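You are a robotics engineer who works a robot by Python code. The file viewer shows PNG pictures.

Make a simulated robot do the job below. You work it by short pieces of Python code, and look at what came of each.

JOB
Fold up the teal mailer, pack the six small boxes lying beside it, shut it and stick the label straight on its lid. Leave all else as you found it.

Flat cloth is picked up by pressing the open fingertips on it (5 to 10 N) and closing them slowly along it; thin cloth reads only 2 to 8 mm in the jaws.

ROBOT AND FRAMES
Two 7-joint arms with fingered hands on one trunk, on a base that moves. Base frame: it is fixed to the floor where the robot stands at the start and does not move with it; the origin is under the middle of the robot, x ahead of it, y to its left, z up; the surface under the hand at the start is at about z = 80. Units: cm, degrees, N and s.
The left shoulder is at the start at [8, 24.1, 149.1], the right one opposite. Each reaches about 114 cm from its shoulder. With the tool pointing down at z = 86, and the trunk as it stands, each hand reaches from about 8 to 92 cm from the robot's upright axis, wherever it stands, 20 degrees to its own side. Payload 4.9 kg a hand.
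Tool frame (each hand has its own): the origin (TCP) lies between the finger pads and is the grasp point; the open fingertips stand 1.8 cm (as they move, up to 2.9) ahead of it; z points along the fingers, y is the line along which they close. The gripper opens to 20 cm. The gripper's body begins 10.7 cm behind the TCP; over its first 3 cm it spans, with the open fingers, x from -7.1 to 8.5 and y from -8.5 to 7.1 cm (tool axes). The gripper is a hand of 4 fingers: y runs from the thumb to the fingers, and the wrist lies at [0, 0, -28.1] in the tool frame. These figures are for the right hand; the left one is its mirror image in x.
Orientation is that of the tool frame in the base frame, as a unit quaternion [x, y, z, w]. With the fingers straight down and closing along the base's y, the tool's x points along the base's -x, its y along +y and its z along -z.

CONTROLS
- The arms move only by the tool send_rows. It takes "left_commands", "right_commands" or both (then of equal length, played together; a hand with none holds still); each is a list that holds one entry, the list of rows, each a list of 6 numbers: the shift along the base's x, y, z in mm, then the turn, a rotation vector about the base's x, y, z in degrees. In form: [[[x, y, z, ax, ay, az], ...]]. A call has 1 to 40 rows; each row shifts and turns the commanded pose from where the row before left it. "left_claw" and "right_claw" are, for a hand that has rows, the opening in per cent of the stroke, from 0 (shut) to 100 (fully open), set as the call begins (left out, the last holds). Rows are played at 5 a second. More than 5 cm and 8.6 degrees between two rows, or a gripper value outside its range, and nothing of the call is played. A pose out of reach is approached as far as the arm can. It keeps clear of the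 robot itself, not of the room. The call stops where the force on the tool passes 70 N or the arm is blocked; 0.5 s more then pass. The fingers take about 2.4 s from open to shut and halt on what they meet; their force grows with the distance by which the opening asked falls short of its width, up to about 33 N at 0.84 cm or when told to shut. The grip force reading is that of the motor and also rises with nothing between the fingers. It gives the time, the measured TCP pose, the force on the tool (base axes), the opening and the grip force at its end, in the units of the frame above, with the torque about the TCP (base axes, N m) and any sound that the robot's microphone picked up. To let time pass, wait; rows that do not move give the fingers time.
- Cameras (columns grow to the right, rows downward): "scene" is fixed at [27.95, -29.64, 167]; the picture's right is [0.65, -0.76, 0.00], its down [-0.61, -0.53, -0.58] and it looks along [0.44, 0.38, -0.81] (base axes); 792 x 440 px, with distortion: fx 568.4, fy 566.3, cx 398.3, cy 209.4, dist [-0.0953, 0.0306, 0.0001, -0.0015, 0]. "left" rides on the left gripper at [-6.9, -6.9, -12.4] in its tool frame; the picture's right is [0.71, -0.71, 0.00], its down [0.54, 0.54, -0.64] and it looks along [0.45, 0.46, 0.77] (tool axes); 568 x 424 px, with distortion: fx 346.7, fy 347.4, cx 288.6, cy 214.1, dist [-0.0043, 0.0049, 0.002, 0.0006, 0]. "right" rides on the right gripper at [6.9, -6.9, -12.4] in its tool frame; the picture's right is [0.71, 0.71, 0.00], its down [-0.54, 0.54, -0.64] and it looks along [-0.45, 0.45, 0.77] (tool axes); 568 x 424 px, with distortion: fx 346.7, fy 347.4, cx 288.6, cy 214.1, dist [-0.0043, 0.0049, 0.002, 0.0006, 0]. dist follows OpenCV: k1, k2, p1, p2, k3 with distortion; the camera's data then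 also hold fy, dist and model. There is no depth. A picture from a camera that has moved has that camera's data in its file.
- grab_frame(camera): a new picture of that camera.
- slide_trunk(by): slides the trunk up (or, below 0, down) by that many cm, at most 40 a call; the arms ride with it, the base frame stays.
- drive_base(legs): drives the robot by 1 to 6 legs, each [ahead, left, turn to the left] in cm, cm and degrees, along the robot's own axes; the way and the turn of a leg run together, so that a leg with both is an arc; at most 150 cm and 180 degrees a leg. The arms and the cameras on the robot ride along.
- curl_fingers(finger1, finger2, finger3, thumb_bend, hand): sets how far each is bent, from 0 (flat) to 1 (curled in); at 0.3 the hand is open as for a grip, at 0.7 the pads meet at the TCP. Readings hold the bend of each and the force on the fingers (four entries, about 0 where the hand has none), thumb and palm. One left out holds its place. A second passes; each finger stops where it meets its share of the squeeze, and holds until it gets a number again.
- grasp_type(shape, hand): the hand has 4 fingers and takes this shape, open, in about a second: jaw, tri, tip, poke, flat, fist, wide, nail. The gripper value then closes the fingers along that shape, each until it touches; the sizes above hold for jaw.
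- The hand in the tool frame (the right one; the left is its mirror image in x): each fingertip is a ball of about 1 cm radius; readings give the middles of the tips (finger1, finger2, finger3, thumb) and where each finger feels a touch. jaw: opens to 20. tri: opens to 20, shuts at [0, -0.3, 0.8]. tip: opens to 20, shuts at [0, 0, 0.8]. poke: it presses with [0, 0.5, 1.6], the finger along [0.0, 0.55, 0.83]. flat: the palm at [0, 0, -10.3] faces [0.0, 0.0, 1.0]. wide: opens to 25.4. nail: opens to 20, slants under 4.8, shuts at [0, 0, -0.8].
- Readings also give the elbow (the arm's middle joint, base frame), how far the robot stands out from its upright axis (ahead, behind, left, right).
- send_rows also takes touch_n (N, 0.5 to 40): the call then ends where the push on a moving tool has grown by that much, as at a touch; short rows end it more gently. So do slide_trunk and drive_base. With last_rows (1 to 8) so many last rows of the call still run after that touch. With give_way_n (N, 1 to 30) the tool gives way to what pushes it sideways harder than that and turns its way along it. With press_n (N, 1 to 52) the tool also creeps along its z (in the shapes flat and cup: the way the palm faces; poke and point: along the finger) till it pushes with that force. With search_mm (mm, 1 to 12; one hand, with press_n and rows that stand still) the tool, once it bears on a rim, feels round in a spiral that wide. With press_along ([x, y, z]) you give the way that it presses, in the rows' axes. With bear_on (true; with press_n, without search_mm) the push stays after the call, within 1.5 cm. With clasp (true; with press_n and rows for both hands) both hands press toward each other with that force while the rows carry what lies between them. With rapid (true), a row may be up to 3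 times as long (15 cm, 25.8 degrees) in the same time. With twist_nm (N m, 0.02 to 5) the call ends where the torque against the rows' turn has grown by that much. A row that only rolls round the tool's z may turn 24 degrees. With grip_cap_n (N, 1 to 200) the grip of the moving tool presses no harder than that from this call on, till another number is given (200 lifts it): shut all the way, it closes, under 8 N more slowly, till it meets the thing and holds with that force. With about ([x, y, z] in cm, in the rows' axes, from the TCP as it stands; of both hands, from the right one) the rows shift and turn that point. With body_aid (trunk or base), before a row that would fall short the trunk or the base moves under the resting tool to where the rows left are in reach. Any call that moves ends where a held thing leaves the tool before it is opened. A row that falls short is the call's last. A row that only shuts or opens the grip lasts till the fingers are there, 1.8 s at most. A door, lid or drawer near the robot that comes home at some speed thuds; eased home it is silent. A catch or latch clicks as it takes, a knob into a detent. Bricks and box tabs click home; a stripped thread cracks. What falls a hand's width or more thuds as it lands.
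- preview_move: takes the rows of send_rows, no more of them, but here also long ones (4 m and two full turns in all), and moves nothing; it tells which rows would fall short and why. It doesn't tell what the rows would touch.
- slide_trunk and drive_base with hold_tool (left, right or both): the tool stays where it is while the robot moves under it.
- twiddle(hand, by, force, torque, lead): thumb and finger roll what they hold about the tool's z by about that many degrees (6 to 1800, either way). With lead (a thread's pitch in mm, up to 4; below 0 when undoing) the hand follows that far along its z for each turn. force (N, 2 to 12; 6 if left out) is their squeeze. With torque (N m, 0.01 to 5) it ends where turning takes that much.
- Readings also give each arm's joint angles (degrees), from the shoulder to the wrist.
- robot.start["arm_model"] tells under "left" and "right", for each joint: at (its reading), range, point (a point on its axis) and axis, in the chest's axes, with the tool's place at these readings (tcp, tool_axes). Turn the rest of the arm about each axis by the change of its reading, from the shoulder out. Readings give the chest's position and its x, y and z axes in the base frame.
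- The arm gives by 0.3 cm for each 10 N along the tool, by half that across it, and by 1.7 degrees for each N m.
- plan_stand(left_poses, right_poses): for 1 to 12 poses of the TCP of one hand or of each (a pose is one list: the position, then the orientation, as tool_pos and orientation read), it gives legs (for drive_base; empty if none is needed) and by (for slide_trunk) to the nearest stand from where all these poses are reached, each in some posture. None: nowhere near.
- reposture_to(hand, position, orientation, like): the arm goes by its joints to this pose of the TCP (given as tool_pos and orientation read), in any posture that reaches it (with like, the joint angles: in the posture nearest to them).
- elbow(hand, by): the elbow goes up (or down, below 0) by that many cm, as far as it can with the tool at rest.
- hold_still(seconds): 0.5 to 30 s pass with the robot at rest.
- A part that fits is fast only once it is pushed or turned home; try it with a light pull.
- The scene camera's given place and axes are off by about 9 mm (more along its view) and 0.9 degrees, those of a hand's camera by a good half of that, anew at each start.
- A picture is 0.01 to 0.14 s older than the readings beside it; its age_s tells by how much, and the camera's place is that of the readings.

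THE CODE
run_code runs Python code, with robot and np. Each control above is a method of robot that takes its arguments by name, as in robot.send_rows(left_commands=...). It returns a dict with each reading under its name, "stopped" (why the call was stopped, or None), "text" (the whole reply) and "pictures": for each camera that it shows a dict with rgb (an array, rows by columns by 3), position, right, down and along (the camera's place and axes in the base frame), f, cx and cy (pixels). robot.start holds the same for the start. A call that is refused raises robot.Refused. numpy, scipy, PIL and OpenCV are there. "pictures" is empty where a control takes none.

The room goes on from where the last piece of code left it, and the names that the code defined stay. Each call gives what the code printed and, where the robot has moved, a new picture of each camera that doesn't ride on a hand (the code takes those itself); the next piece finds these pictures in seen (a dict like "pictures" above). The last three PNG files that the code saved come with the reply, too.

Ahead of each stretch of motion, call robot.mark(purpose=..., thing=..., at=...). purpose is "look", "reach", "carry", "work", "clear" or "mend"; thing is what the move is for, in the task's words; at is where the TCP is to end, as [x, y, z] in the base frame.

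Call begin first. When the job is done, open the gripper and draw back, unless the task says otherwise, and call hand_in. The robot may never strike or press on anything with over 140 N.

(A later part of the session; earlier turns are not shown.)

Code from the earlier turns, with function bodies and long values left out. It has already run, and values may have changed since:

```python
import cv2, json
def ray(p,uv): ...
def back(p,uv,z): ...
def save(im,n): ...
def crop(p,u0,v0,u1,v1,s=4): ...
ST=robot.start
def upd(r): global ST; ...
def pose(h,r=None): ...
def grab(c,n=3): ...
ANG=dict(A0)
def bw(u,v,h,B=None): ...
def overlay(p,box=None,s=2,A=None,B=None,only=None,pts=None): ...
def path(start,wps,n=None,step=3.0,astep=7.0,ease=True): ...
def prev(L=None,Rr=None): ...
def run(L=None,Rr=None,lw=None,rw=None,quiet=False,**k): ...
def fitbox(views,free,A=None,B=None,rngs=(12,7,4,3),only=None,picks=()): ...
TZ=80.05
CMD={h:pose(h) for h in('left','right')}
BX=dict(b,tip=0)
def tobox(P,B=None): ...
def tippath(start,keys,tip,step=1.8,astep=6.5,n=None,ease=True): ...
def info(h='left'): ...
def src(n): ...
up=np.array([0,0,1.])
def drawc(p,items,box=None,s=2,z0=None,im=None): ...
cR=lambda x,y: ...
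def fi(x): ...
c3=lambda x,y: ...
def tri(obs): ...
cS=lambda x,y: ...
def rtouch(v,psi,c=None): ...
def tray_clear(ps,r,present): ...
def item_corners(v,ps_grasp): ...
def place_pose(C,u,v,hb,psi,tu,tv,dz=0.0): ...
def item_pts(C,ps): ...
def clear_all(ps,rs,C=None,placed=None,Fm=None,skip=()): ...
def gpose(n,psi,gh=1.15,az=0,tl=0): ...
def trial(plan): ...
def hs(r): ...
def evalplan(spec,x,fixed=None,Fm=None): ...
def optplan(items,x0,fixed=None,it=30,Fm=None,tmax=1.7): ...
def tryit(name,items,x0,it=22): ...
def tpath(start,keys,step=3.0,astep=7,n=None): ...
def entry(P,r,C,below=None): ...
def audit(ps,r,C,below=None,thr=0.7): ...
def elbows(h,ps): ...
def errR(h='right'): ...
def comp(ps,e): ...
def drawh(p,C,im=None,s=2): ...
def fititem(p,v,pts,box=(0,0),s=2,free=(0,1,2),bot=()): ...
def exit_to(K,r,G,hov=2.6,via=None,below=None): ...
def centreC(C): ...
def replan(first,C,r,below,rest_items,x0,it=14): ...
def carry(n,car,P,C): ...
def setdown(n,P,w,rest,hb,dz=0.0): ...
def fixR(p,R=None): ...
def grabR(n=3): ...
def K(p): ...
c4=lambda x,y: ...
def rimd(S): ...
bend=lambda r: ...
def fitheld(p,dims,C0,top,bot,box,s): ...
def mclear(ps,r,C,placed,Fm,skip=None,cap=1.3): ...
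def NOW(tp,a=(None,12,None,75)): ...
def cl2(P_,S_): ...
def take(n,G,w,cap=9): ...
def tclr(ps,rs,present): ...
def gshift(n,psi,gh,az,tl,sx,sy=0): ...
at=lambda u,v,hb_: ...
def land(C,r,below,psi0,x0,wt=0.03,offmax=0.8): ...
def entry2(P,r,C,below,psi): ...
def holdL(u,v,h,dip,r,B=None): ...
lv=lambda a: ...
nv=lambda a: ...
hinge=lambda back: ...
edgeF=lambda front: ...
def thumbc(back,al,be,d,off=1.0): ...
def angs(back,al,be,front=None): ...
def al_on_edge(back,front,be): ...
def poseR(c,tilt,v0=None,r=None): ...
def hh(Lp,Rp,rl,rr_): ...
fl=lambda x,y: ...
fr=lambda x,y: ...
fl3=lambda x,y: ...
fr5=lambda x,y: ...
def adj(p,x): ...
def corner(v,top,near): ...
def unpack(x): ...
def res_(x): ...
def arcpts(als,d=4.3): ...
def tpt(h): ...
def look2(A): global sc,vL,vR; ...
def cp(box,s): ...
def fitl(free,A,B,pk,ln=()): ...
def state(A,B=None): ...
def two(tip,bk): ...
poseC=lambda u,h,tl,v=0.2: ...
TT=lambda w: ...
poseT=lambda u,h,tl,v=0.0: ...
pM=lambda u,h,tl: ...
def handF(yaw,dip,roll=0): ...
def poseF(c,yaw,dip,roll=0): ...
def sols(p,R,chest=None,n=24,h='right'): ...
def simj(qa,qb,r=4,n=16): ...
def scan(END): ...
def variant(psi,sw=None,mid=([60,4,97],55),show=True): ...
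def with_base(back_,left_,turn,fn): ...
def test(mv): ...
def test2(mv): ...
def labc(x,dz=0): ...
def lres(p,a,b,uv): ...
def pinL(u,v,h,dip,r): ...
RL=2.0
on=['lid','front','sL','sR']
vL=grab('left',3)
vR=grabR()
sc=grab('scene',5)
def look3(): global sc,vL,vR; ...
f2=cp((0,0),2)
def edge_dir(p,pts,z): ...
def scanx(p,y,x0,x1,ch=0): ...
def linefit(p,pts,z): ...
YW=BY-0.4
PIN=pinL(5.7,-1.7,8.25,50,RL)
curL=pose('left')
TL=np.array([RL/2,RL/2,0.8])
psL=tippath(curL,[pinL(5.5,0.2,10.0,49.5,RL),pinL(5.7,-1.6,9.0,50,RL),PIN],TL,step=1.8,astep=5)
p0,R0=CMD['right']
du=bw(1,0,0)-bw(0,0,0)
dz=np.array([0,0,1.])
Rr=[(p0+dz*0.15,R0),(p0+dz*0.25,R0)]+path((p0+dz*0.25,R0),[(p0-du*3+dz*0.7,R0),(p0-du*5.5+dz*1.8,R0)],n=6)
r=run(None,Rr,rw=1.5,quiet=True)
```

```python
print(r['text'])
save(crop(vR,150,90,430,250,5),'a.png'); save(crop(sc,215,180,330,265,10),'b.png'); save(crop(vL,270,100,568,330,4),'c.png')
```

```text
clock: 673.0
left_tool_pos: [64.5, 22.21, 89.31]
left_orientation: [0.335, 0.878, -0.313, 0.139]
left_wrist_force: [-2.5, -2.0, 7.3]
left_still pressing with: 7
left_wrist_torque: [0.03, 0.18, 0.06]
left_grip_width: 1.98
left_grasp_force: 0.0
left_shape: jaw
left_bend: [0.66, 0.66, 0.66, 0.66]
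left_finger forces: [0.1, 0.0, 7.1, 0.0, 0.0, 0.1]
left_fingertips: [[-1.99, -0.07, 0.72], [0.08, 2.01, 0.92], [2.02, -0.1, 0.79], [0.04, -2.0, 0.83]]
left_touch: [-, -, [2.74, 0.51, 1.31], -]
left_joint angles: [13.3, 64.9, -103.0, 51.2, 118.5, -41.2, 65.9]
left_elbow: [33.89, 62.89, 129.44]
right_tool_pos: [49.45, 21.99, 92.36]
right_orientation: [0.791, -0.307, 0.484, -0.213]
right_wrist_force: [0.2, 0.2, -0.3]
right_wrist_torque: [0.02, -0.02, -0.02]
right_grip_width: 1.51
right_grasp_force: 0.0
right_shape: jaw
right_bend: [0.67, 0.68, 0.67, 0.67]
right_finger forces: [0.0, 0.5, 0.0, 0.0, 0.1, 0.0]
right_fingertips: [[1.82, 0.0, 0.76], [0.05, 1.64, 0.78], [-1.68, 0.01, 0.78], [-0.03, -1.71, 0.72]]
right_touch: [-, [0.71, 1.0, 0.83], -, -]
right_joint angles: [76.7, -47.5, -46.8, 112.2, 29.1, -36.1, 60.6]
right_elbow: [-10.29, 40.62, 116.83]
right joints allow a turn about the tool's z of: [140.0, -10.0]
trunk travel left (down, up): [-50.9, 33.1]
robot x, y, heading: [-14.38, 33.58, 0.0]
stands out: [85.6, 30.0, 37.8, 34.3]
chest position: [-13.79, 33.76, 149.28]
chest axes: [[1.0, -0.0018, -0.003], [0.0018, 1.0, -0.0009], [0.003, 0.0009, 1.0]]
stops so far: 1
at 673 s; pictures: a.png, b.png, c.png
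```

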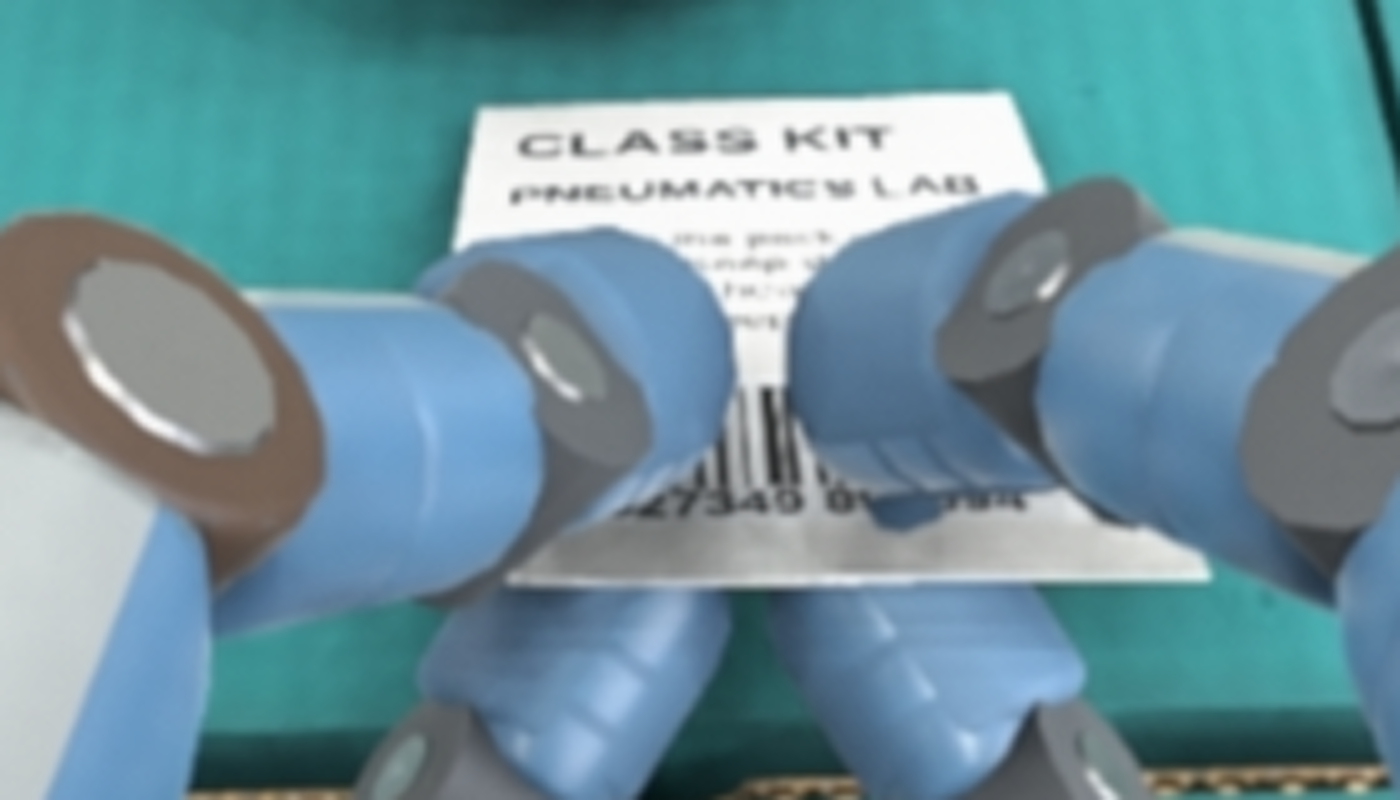

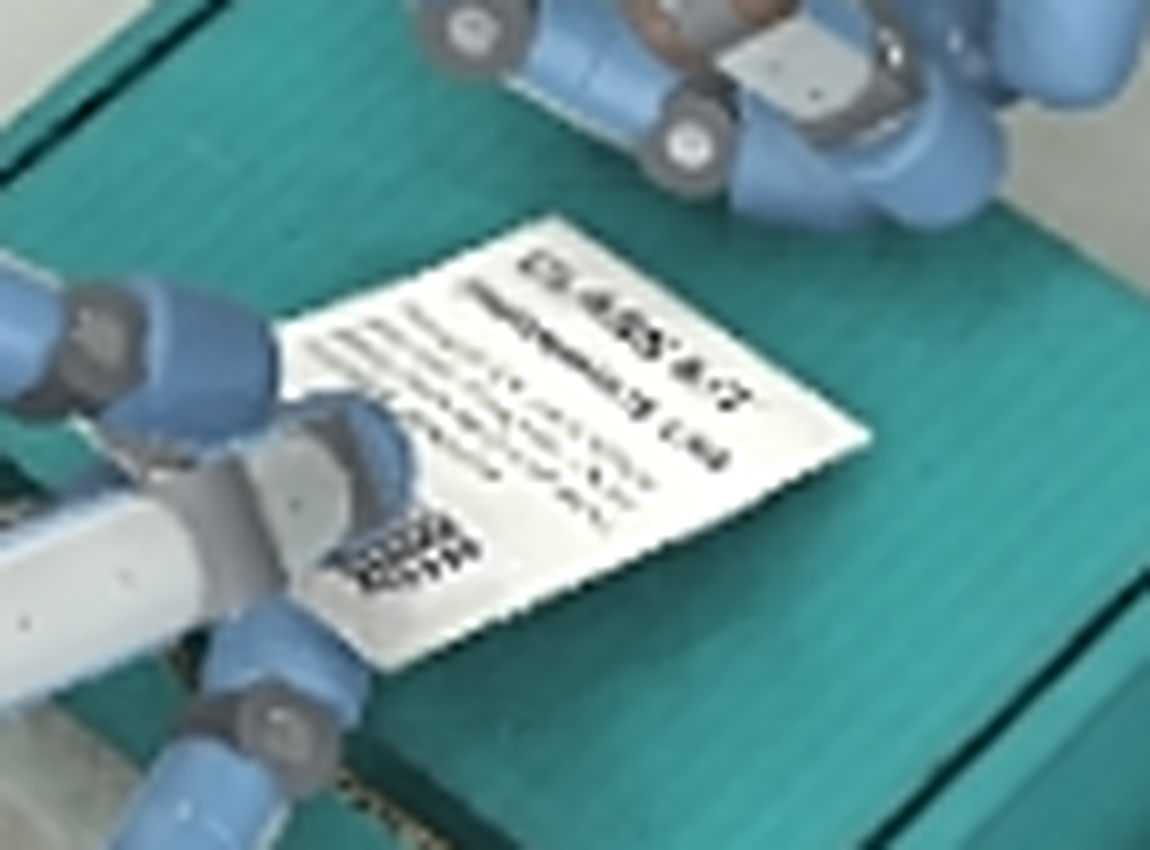

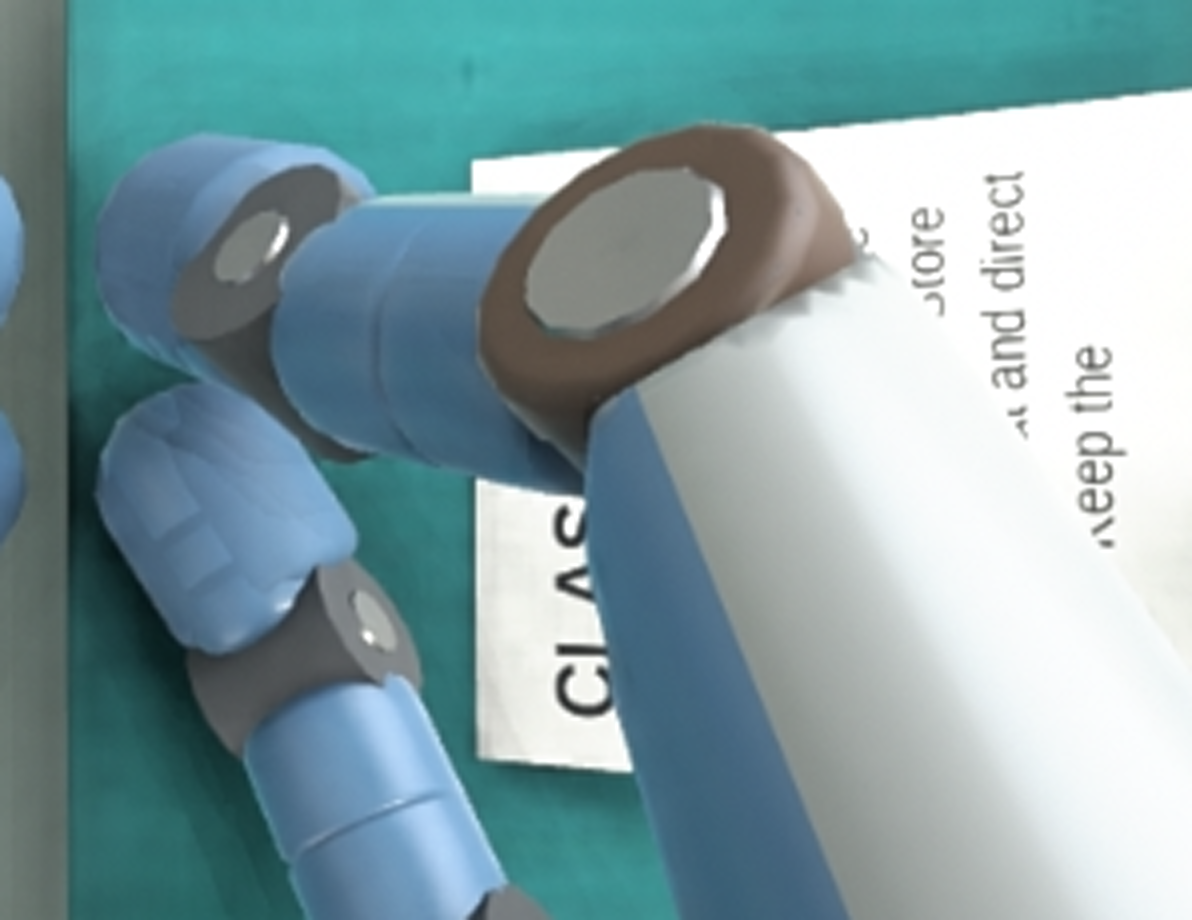

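```python
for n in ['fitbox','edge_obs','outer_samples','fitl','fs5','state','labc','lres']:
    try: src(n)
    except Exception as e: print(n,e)
ca=cp((150,90),5); cb=cp((215,180),10); cc_=cp((270,100),4)
FL=tri([(vR,ca(479,107)),(sc,cb(553,214)),(vL,cc_(479,758))]); FR=tri([(vR,ca(1007,92)),(sc,cb(873,433)),(vL,cc_(472,160))])
NR=tri([(vR,ca(1211,579)),(sc,cb(388,670))])
for x in (FL,FR,NR): print(tobox(x[0]).round(2),x[1])
FL2=tri([(vR,ca(479,107)),(vL,cc_(479,758))]); FR2=tri([(vR,ca(1007,92)),(vL,cc_(472,160))])
for x in (FL2,FR2): print(tobox(x[0]).round(2),x[1])
print(tpt('left'),tpt('right'))
```

```text
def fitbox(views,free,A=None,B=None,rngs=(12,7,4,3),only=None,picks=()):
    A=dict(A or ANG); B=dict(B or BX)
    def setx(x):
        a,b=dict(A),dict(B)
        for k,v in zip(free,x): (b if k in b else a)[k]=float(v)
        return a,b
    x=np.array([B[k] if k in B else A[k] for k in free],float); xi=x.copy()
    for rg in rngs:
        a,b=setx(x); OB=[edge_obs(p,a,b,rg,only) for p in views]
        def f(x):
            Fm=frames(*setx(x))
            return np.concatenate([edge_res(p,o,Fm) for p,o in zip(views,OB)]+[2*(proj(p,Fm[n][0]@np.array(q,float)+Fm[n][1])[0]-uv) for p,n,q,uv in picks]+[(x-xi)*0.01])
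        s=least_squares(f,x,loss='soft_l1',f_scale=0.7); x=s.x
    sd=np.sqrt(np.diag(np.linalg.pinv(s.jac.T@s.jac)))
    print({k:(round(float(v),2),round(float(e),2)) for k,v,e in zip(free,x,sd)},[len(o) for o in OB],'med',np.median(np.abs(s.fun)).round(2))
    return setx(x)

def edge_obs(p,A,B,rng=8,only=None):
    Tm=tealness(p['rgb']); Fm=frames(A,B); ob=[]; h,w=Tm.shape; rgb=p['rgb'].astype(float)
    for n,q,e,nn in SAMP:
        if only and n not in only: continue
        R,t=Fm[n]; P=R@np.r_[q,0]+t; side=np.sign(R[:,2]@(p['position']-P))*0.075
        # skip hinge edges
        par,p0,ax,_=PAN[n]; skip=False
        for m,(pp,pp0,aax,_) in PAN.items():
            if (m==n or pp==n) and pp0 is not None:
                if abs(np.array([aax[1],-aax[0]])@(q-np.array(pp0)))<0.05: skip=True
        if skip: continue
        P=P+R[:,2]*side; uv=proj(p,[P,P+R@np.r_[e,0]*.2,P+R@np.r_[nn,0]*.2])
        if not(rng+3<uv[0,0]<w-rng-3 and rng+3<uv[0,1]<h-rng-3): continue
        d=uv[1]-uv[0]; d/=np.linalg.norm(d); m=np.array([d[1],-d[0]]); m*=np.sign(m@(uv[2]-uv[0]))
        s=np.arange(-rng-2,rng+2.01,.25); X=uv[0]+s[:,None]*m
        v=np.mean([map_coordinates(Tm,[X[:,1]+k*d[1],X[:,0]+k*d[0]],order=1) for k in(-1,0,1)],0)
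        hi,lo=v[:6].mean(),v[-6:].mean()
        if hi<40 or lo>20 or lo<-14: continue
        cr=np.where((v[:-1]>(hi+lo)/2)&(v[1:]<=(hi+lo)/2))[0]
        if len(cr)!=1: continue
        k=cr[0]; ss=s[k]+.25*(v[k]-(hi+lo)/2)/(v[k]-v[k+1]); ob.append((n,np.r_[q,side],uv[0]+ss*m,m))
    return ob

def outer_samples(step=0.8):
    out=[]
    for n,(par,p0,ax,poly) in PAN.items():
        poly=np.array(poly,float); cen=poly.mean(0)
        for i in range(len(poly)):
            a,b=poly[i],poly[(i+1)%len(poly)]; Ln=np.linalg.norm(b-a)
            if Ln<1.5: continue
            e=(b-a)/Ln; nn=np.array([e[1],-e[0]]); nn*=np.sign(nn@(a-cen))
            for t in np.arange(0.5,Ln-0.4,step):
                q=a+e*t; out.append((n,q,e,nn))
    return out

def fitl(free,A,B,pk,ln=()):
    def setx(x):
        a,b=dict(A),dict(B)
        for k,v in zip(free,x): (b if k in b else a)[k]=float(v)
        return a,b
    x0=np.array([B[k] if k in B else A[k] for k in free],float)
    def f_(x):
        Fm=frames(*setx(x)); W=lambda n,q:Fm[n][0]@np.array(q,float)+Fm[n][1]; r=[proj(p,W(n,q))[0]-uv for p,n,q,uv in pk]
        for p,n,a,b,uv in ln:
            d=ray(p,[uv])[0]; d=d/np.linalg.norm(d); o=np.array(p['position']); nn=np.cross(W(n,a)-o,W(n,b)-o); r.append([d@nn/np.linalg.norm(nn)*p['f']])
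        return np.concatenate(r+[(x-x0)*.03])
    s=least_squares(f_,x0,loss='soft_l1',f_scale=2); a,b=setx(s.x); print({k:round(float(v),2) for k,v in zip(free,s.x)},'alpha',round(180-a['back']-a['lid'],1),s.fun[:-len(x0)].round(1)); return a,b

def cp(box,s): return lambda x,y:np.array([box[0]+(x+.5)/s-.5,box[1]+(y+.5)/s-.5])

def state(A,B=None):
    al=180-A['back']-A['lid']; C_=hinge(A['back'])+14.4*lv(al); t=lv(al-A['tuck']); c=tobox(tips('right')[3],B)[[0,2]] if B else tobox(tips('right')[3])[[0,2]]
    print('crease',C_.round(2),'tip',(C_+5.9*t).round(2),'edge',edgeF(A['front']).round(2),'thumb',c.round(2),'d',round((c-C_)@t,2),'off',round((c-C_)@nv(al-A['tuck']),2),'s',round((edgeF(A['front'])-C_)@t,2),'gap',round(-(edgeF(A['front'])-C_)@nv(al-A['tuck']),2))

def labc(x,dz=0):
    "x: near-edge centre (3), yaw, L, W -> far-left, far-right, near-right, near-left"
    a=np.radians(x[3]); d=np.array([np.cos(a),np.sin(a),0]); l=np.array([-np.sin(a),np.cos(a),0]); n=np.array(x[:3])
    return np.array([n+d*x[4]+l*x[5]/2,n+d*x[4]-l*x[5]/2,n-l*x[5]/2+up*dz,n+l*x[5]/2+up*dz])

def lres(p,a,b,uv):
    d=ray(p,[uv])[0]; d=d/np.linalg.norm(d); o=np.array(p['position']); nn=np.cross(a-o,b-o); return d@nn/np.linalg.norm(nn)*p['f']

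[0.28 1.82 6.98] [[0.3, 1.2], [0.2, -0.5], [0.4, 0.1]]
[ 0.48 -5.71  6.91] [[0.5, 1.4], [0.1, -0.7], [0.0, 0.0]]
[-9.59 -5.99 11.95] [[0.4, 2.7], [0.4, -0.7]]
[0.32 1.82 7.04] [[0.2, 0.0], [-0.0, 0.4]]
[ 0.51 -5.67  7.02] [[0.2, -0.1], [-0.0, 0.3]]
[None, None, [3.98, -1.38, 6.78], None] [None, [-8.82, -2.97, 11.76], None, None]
at 673 s; pictures: none, as the robot has not moved
```

```python
BXold=dict(BX); print(ANG,on)
B0=dict(BX); B0['x']-=2.6; B0['y']-=0.2
A1,B1=fitbox([vL,vR,sc],['x','y','yaw'],B=B0,only=on,rngs=(10,6,4,3))
for vs in ([vL],[vR],[sc]): fitbox(vs,['x','y','yaw'],B=B1,only=on,rngs=(5,4,3))
save(overlay(vL,None,2,B=B1,only=on),'a.png'); save(overlay(vR,None,2,B=B1,only=on),'b.png'); save(overlay(sc,(150,120,380,320),5,B=B1,only=on),'c.png')
```

```text
{'front': 90.4, 'back': 86.5, 'lid': 93.2, 'tuck': 88, 'dustL': 96.52665364133468, 'dustR': 96.71269018348222, 'eFL': 90, 'eFR': 90, 'eBL': 90, 'eBR': 90, 'sL': 90, 'sR': 90, 'r1L': 88, 'r1R': 88, 'r2L': 92, 'r2R': 92} ['lid', 'front', 'sL', 'sR']
{'x': (56.61, 0.03), 'y': (23.73, 0.08), 'yaw': (2.58, 0.16)} [3, 8, 11] med 0.46
{'x': (56.62, 20.24), 'y': (23.73, 99.83), 'yaw': (2.58, 98.11)} [3] med 0.01
{'x': (56.38, 0.3), 'y': (23.93, 0.11), 'yaw': (3.81, 2.04)} [7] med 0.09
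{'x': (56.09, 0.17), 'y': (23.13, 0.26), 'yaw': (4.04, 1.02)} [17] med 0.43
at 673 s; pictures: a.png, b.png, c.png
```

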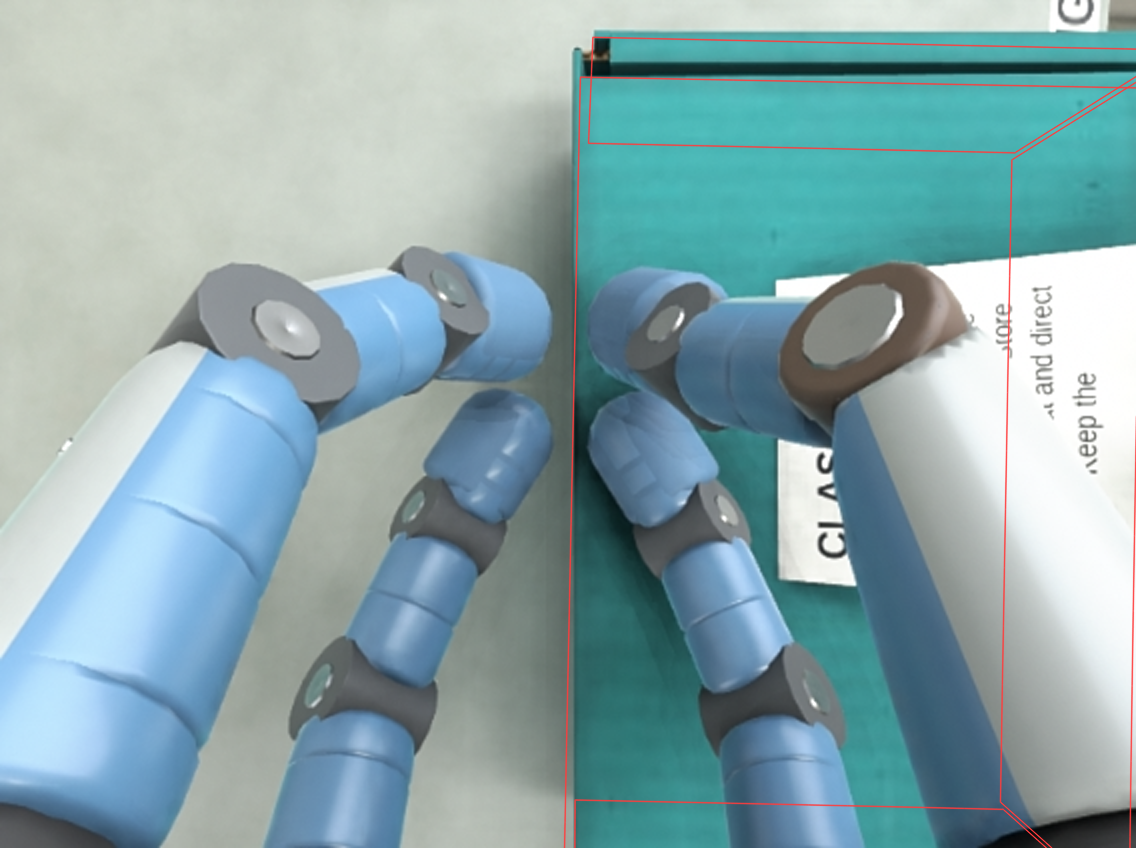

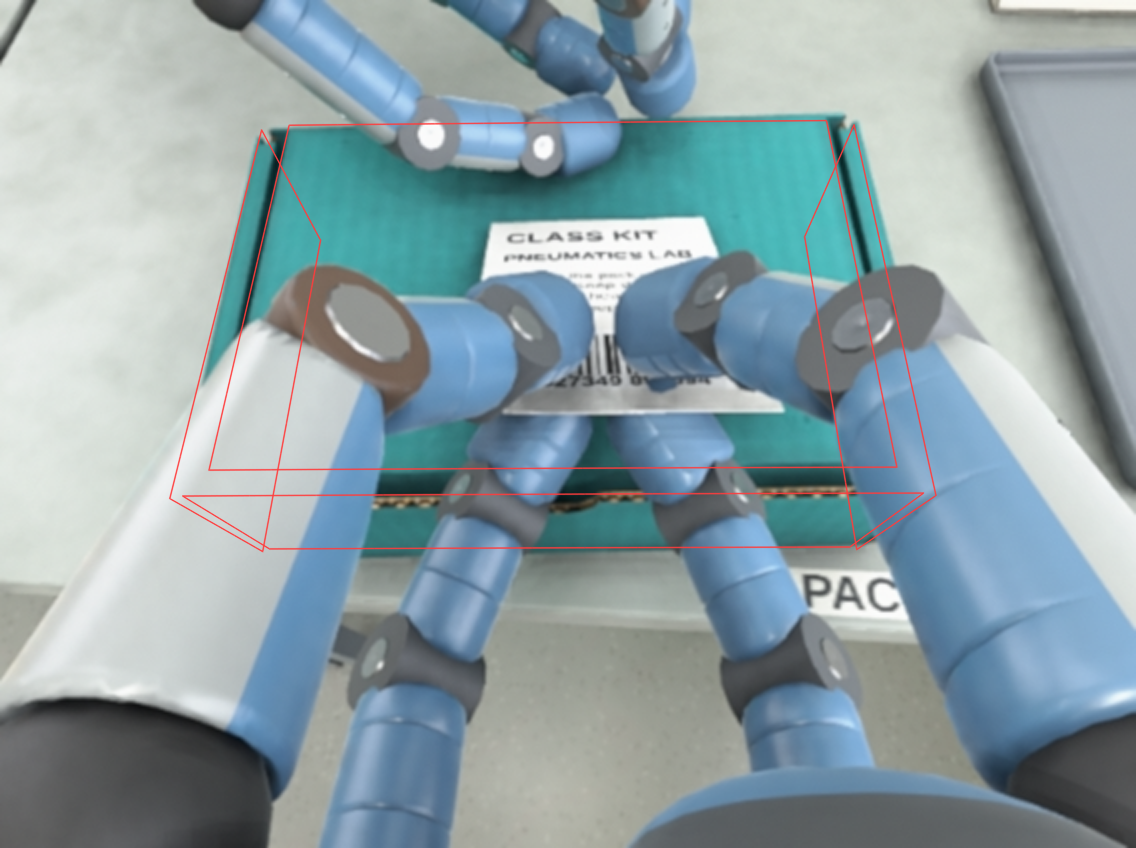

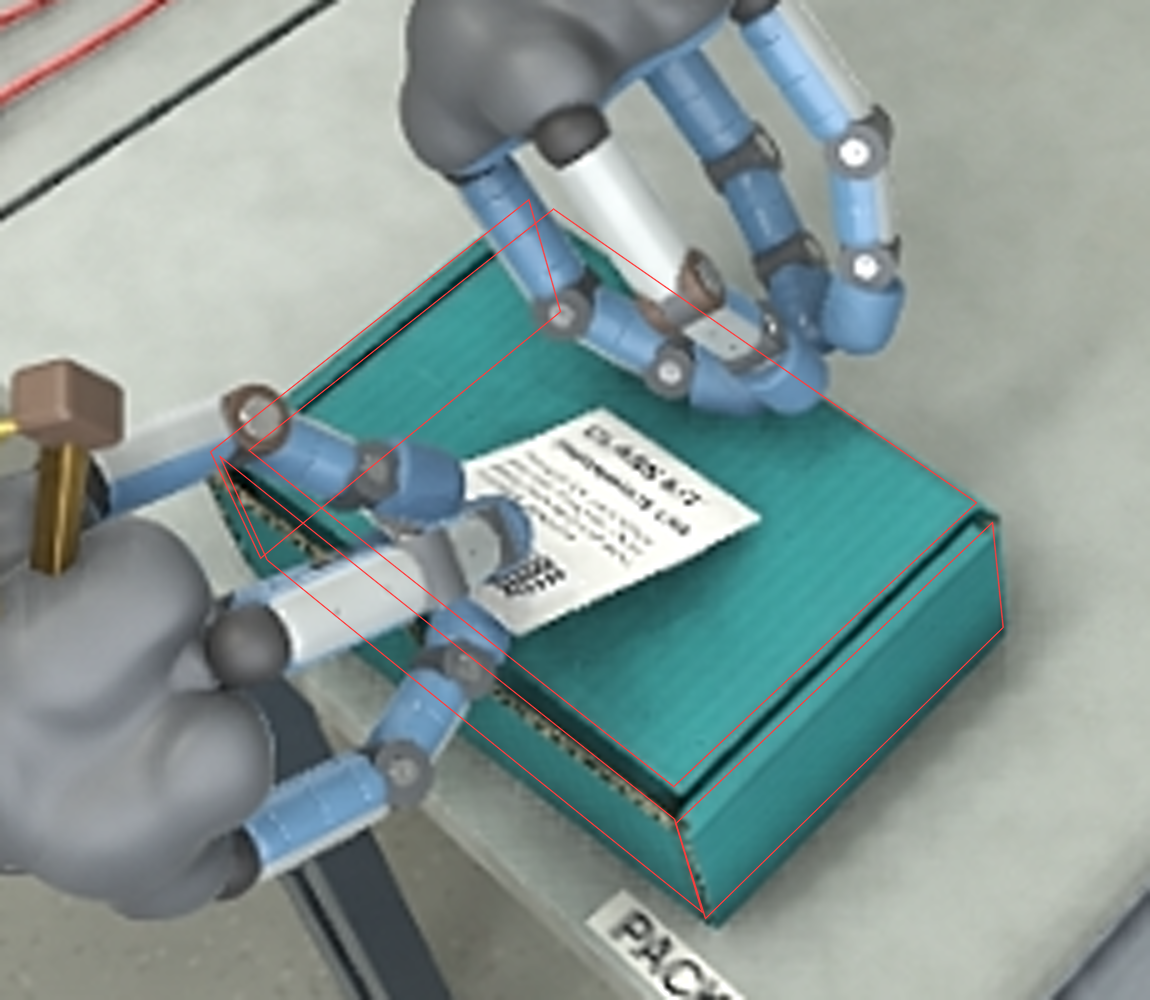

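```python
zl=TZ+6.8
pts=[scanx(vL,y,280,296,0) for y in list(range(45,130,10))+list(range(270,415,10))]
print('back edge L',linefit(vL,pts,zl))
def scany(p,x,y0,y1,ch=0):
    col=p['rgb'][y0:y1,x-1:x+2,ch].astype(float).mean(1); g=np.abs(np.diff(col)); i=g.argmax(); w=g[max(i-1,0):i+2]; return (x,y0+0.5+(np.arange(max(i-1,0),max(i-1,0)+len(w))*w).sum()/w.sum())
pts=[scany(vR,x,54,70,0) for x in list(range(145,185,6))+list(range(352,412,6))]
print('back edge R',linefit(vR,pts,zl))
pts=[scany(vL,x,10,24,0) for x in range(305,520,10)]
print('right wall L',linefit(vL,pts,zl))
pts=[scany(vR,x,103,116,0) for x in range(250,348,6)]
print('label far R',linefit(vR,pts,zl+.15))
# side profile: intersect rays with vertical plane through right edge
A_=FR[0]; B_=NR[0]; n=np.cross(B_-A_,up); n/=np.linalg.norm(n)
def onpl(p,uv):
    d=ray(p,[uv])[0]; o=np.array(p['position']); return o+d*((A_-o)@n)/(d@n)
for x in list(range(391,420,6))+list(range(470,566,10)):
    uv=scany(vL,x,116,146,0); q=tobox(onpl(vL,uv)); print('L',x,q.round(2))
for x in range(257,301,4):
    y=int(223+(302-x)*0.49); uv=scany(sc,x,y-3,y+5,0); q=tobox(onpl(sc,uv)); print('S',x,q.round(2))
for i in range(4):
    g_=robot.grab_frame(camera='right'); print({k:g_[k] for k in g_ if 'force' in k or 'touch' in k or k=='clock'})
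```

```text
back edge L (array([ 5.53, -0.34,  6.8 ]), np.float64(1.07), np.float64(0.007))
back edge R (array([ 5.52, -1.36,  6.8 ]), np.float64(1.09), np.float64(0.03))
right wall L (array([ -0.6, -12.1,   6.8]), np.float64(0.9), np.float64(0.007))
label far R (array([ 0.49, -1.89,  6.95]), np.float64(1.09), np.float64(0.014))
L 391 [ 0.33 -5.71  6.97]
L 397 [ 0.06 -5.72  7.1 ]
L 403 [-0.2  -5.73  7.19]
L 409 [-0.46 -5.74  7.31]
L 415 [-0.72 -5.74  7.42]
L 470 [-2.94 -5.81  8.35]
L 480 [-3.29 -5.82  8.55]
L 490 [-3.64 -5.83  8.73]
L 500 [-4.   -5.84  8.9 ]
L 510 [-4.34 -5.85  9.06]
L 520 [-4.64 -5.85  9.28]
L 530 [-4.96 -5.86  9.44]
L 540 [-5.31 -5.87  9.56]
L 550 [-5.57 -5.88  9.78]
L 560 [-5.86 -5.89  9.95]
S 257 [-9.   -5.98 11.52]
S 261 [-8.23 -5.95 11.11]
S 265 [-7.45 -5.93 10.67]
S 269 [-6.65 -5.91 10.25]
S 273 [-5.85 -5.89  9.8 ]
S 277 [-5.03 -5.86  9.33]
S 281 [-4.2  -5.84  8.9 ]
S 285 [-3.36 -5.82  8.39]
S 289 [-2.5  -5.79  7.97]
S 293 [-1.6  -5.77  7.63]
S 297 [-0.7  -5.74  7.19]
{}
{}
{}
{}
at 673 s; pictures: none, as the robot has not moved
```

```python
s8=grab('scene',12)
src_=np.float32([[532,79],[786,212],[668,374],[459,228]]); dst=np.float32([[0,0],[1500,0],[1500,900],[0,900]])
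H=cv2.getPerspectiveTransform(src_,dst); im=cv2.warpPerspective(s8['rgb'],H,(1500,900),flags=cv2.INTER_LANCZOS4)
save(im,'a.png')
import linecache
ks=[k for k in linecache.cache if k.startswith('code') or 'code' in k]; print(ks[-25:])
```

```text
['code385', 'code386', 'code387', 'code388', 'code389', 'code390', 'code391', 'code392', 'code393', 'code394', 'code395', 'code396', 'code397', 'code398', 'code399', 'code400', 'code401', 'code402', 'code403', 'code404', 'code405', 'code406', 'code407', 'code408', 'code409']
at 673 s; pictures: a.png
```

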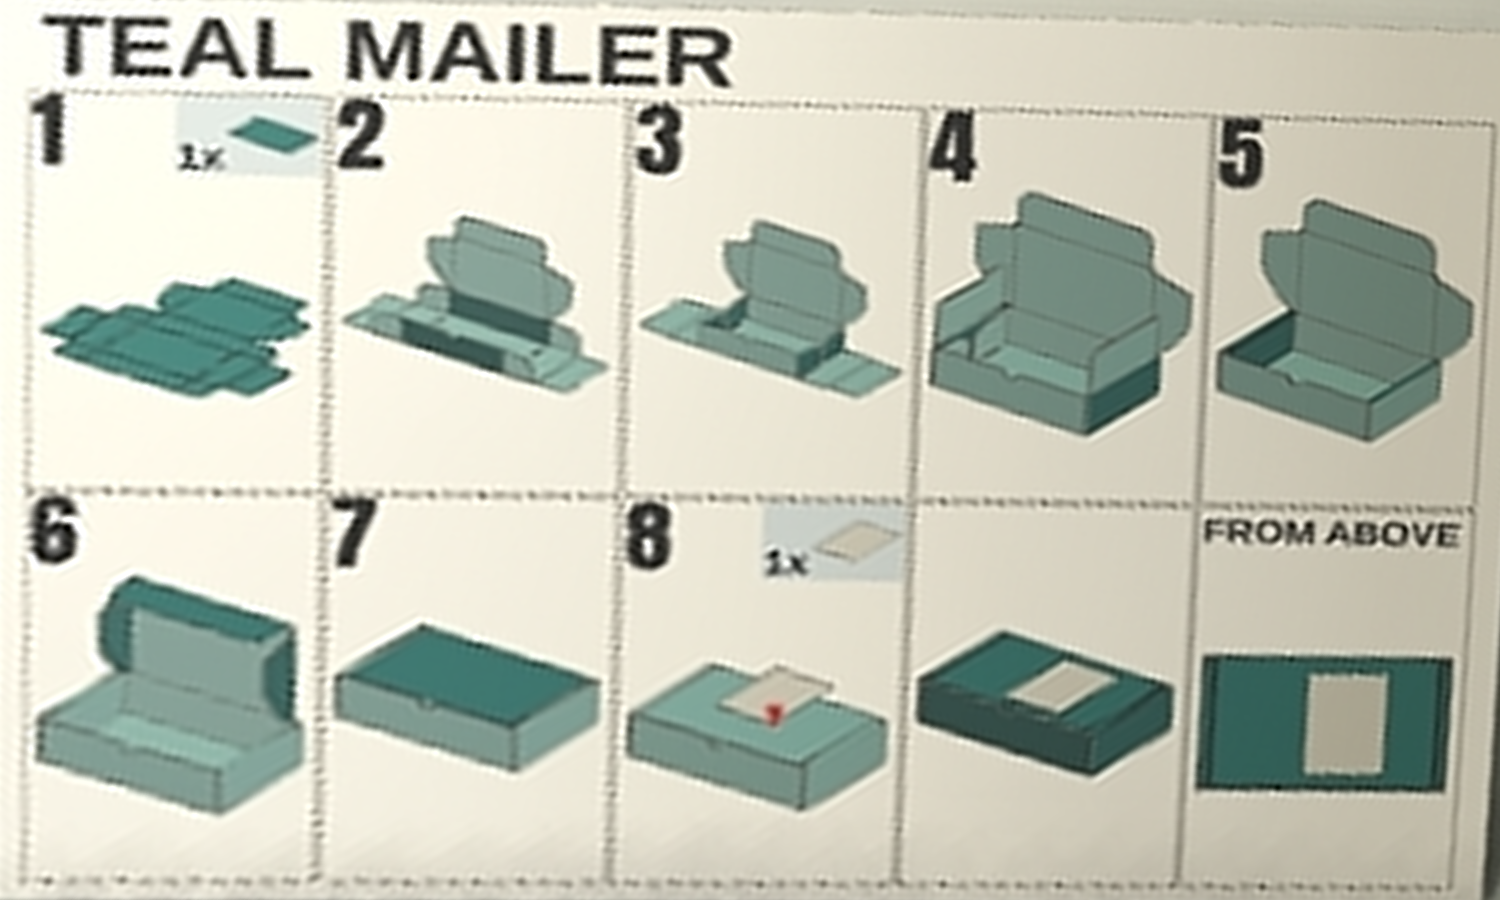

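```python
BX.update(x=56.49,y=23.47,yaw=3.9); BY=BX['yaw']
TGT=np.array([bw(u,v,6.8) for u,v in[(6.35,1.73),(6.35,-5.83),(-5.15,-5.83),(-5.15,1.73)]])
print('back edge',linefit(vL,[scanx(vL,y,280,296,0) for y in list(range(45,130,10))+list(range(270,415,10))],zl),'right wall',linefit(vL,[scany(vL,x,10,24,0) for x in range(305,520,10)],zl))
print('left wall R',tobox(back(vR,np.array([f2(205,375),f2(256,143)]),zl)).round(2),'right wall R',tobox(back(vR,np.array([f2(893,262),f2(858,122)]),zl)).round(2))
TL=np.array([RL/2,RL/2,0.8]); curL=pose('left'); cL=tobox(curL[0]+curL[1].apply(TL)); print(cL)
psL=tippath(curL,[pinL(cL[0]-0.2,cL[1],9.2,50,RL),pinL(5.9,-1.3,10.4,50,RL)],TL,step=1.3,astep=5)
print(len(psL),hh(psL[-1],poseF(bw(-3.05,-1.6,10.3),YW,26),RL,1.2))
robot.mark(purpose='mend',thing='label (pinch it again to lay it back on target)',at=[round(float(x),1) for x in pose('right')[0]])
r=run(psL,[CMD['right']]*len(psL),rw=0,grip_cap_n=6,quiet=True); info('right'); info('left'); print(ST['right_fingertips'],ST['right_touch'])
look3()
```

```text
back edge (array([7.9 , 0.15, 6.8 ]), np.float64(0.03), np.float64(0.007)) right wall (array([  1.56, -11.5 ,   6.8 ]), np.float64(-0.14), np.float64(0.007))
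left wall R [[-2.97 11.6   6.8 ]
 [ 7.09 11.6   6.8 ]] right wall R [[  0.79 -11.52   6.8 ]
 [  7.39 -11.55   6.8 ]]
[ 7.91 -1.23  7.74]
5 (np.float64(3.8), 'f3.1', 'f4.2')
674.6 stop None w 0.23 F [-0.1, 0.5, 0.0] ff [0.1, 3.0, 4.9, 0.0, 0.0, 0.1] tips [[-6.07, -2.0, 12.53], [-6.89, -2.07, 11.04], [-6.65, -0.33, 11.23], [-6.0, -0.34, 12.62]] | other [-0.1, 0.1, 0.2] [0.0, 0.0, 0.0, 0.0, 0.0, 0.0]
674.6 stop None w 1.94 F [-0.1, 0.1, 0.2] ff [0.0, 0.0, 0.0, 0.0, 0.0, 0.0] tips [[7.06, -3.51, 12.0], [7.07, -1.37, 9.98], [4.37, -1.39, 10.18], [4.26, -3.52, 11.87]] | other [-0.1, 0.5, 0.0] [0.1, 3.0, 4.9, 0.0, 0.0, 0.1]
[[1.15, 0.22, 0.82], [0.01, 1.48, 0.74], [-1.04, 0.06, 0.84], [0.04, -1.03, 0.81]] [None, [0.23, 0.92, 0.85], [-0.48, -0.15, 0.84], None]
at 675 s; pictures: scene, a.png, b.png, c.png
```

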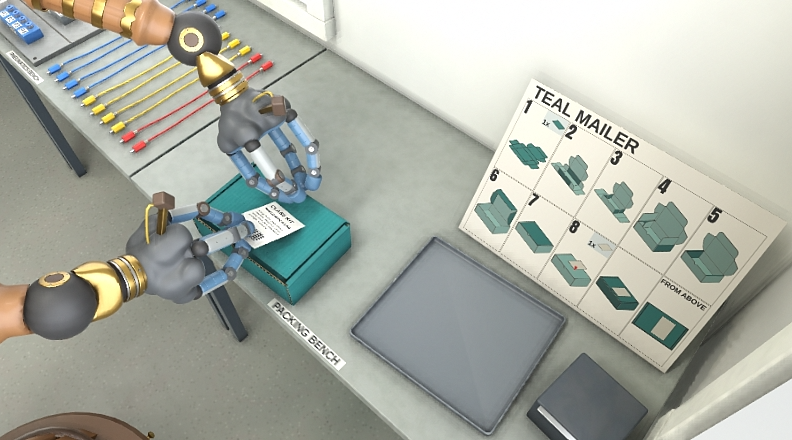

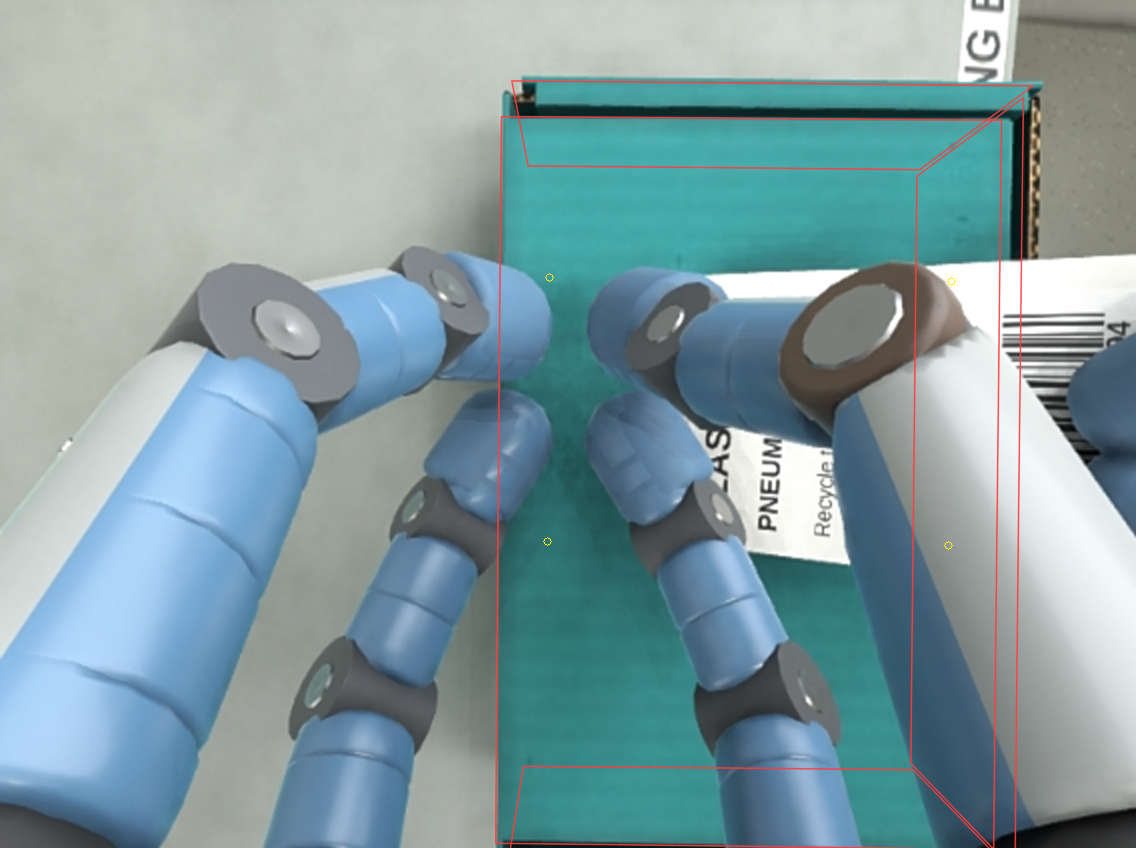

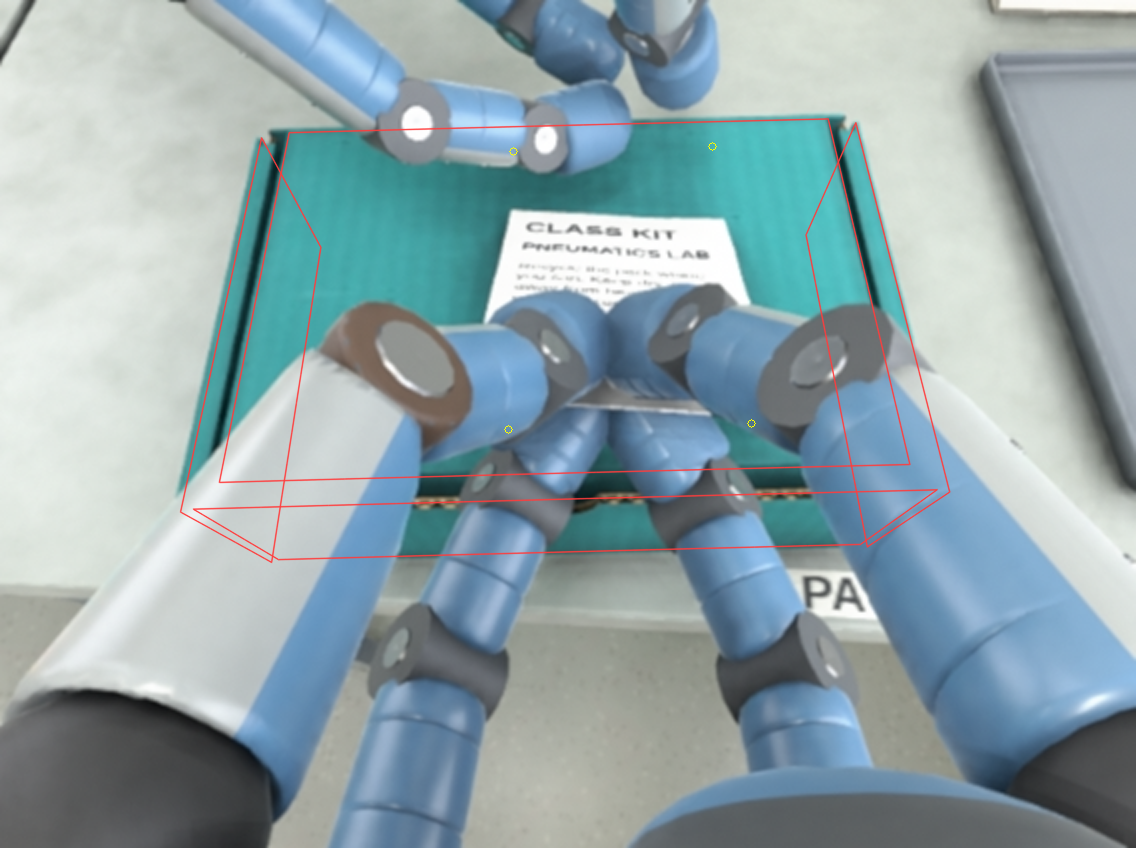

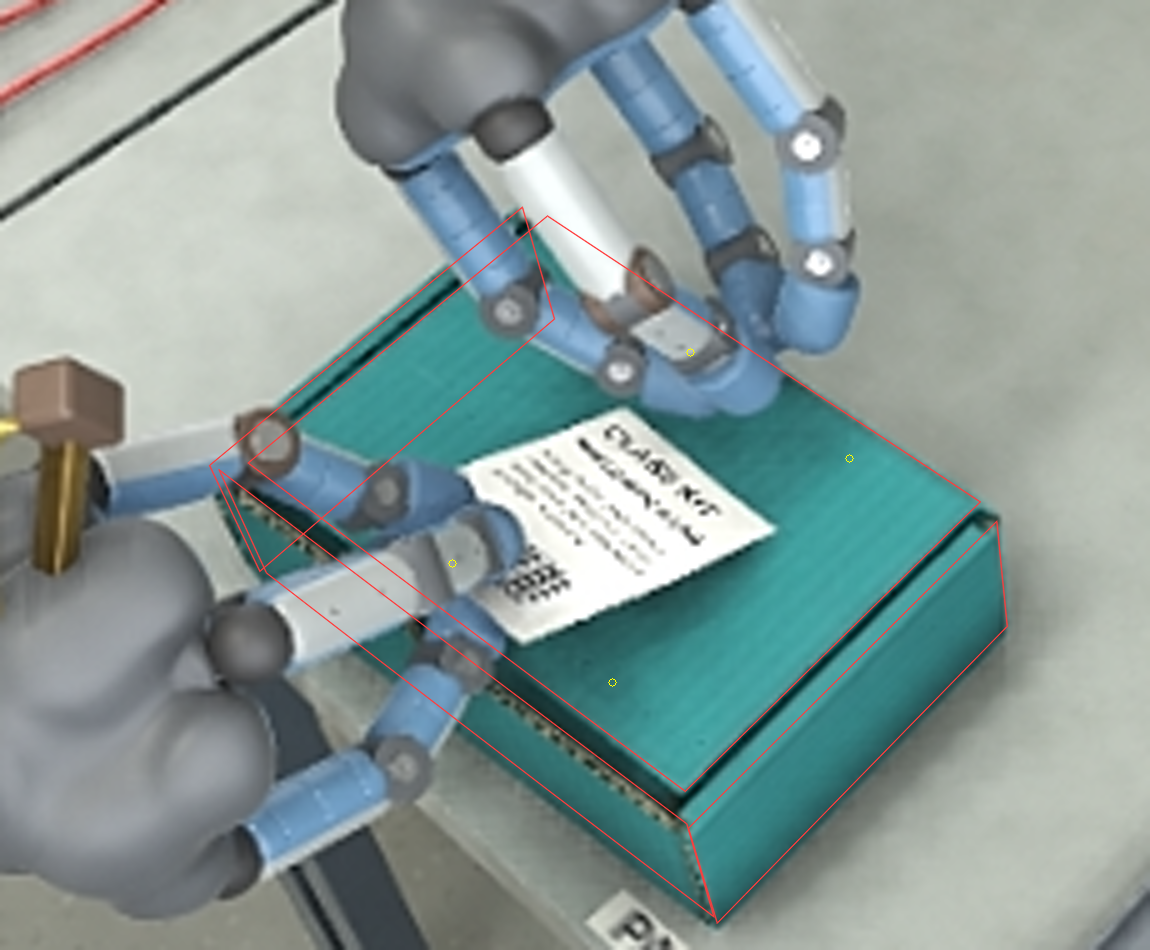

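```python
r=upd(robot.hold_still(seconds=0.5)); info('right'); print(ST['right_fingertips'],ST['right_touch'],ST['right_grasp_force'],ST['right_bend'])
vL=grab('left',3); vR=grabR(); sc=grab('scene',5)
save(crop(vR,200,90,410,250,6),'a.png'); save(crop(sc,215,180,330,265,10),'b.png'); save(crop(vL,290,100,568,330,4),'c.png')
```

```text
675.1 stop None w 0.13 F [-0.5, -0.5, -0.2] ff [0.1, 3.1, 5.6, 0.0, 7.9, 0.1] tips [[-5.96, -1.9, 12.59], [-6.86, -2.16, 11.02], [-6.7, -0.29, 11.14], [-6.0, -0.35, 12.61]] | other [-0.8, 0.1, 0.4] [0.1, 0.0, 0.1, 0.0, 0.1, 0.0]
[[1.15, 0.06, 0.89], [0.07, 1.53, 0.78], [-1.14, 0.09, 0.83], [0.04, -1.03, 0.81]] [None, [0.23, 0.84, 0.84], [-0.44, -0.16, 0.99], [-0.09, -0.52, 0.85]] 5.7 [0.69, 0.68, 0.69, 0.7]
at 675 s; pictures: scene, a.png, b.png, c.png
```

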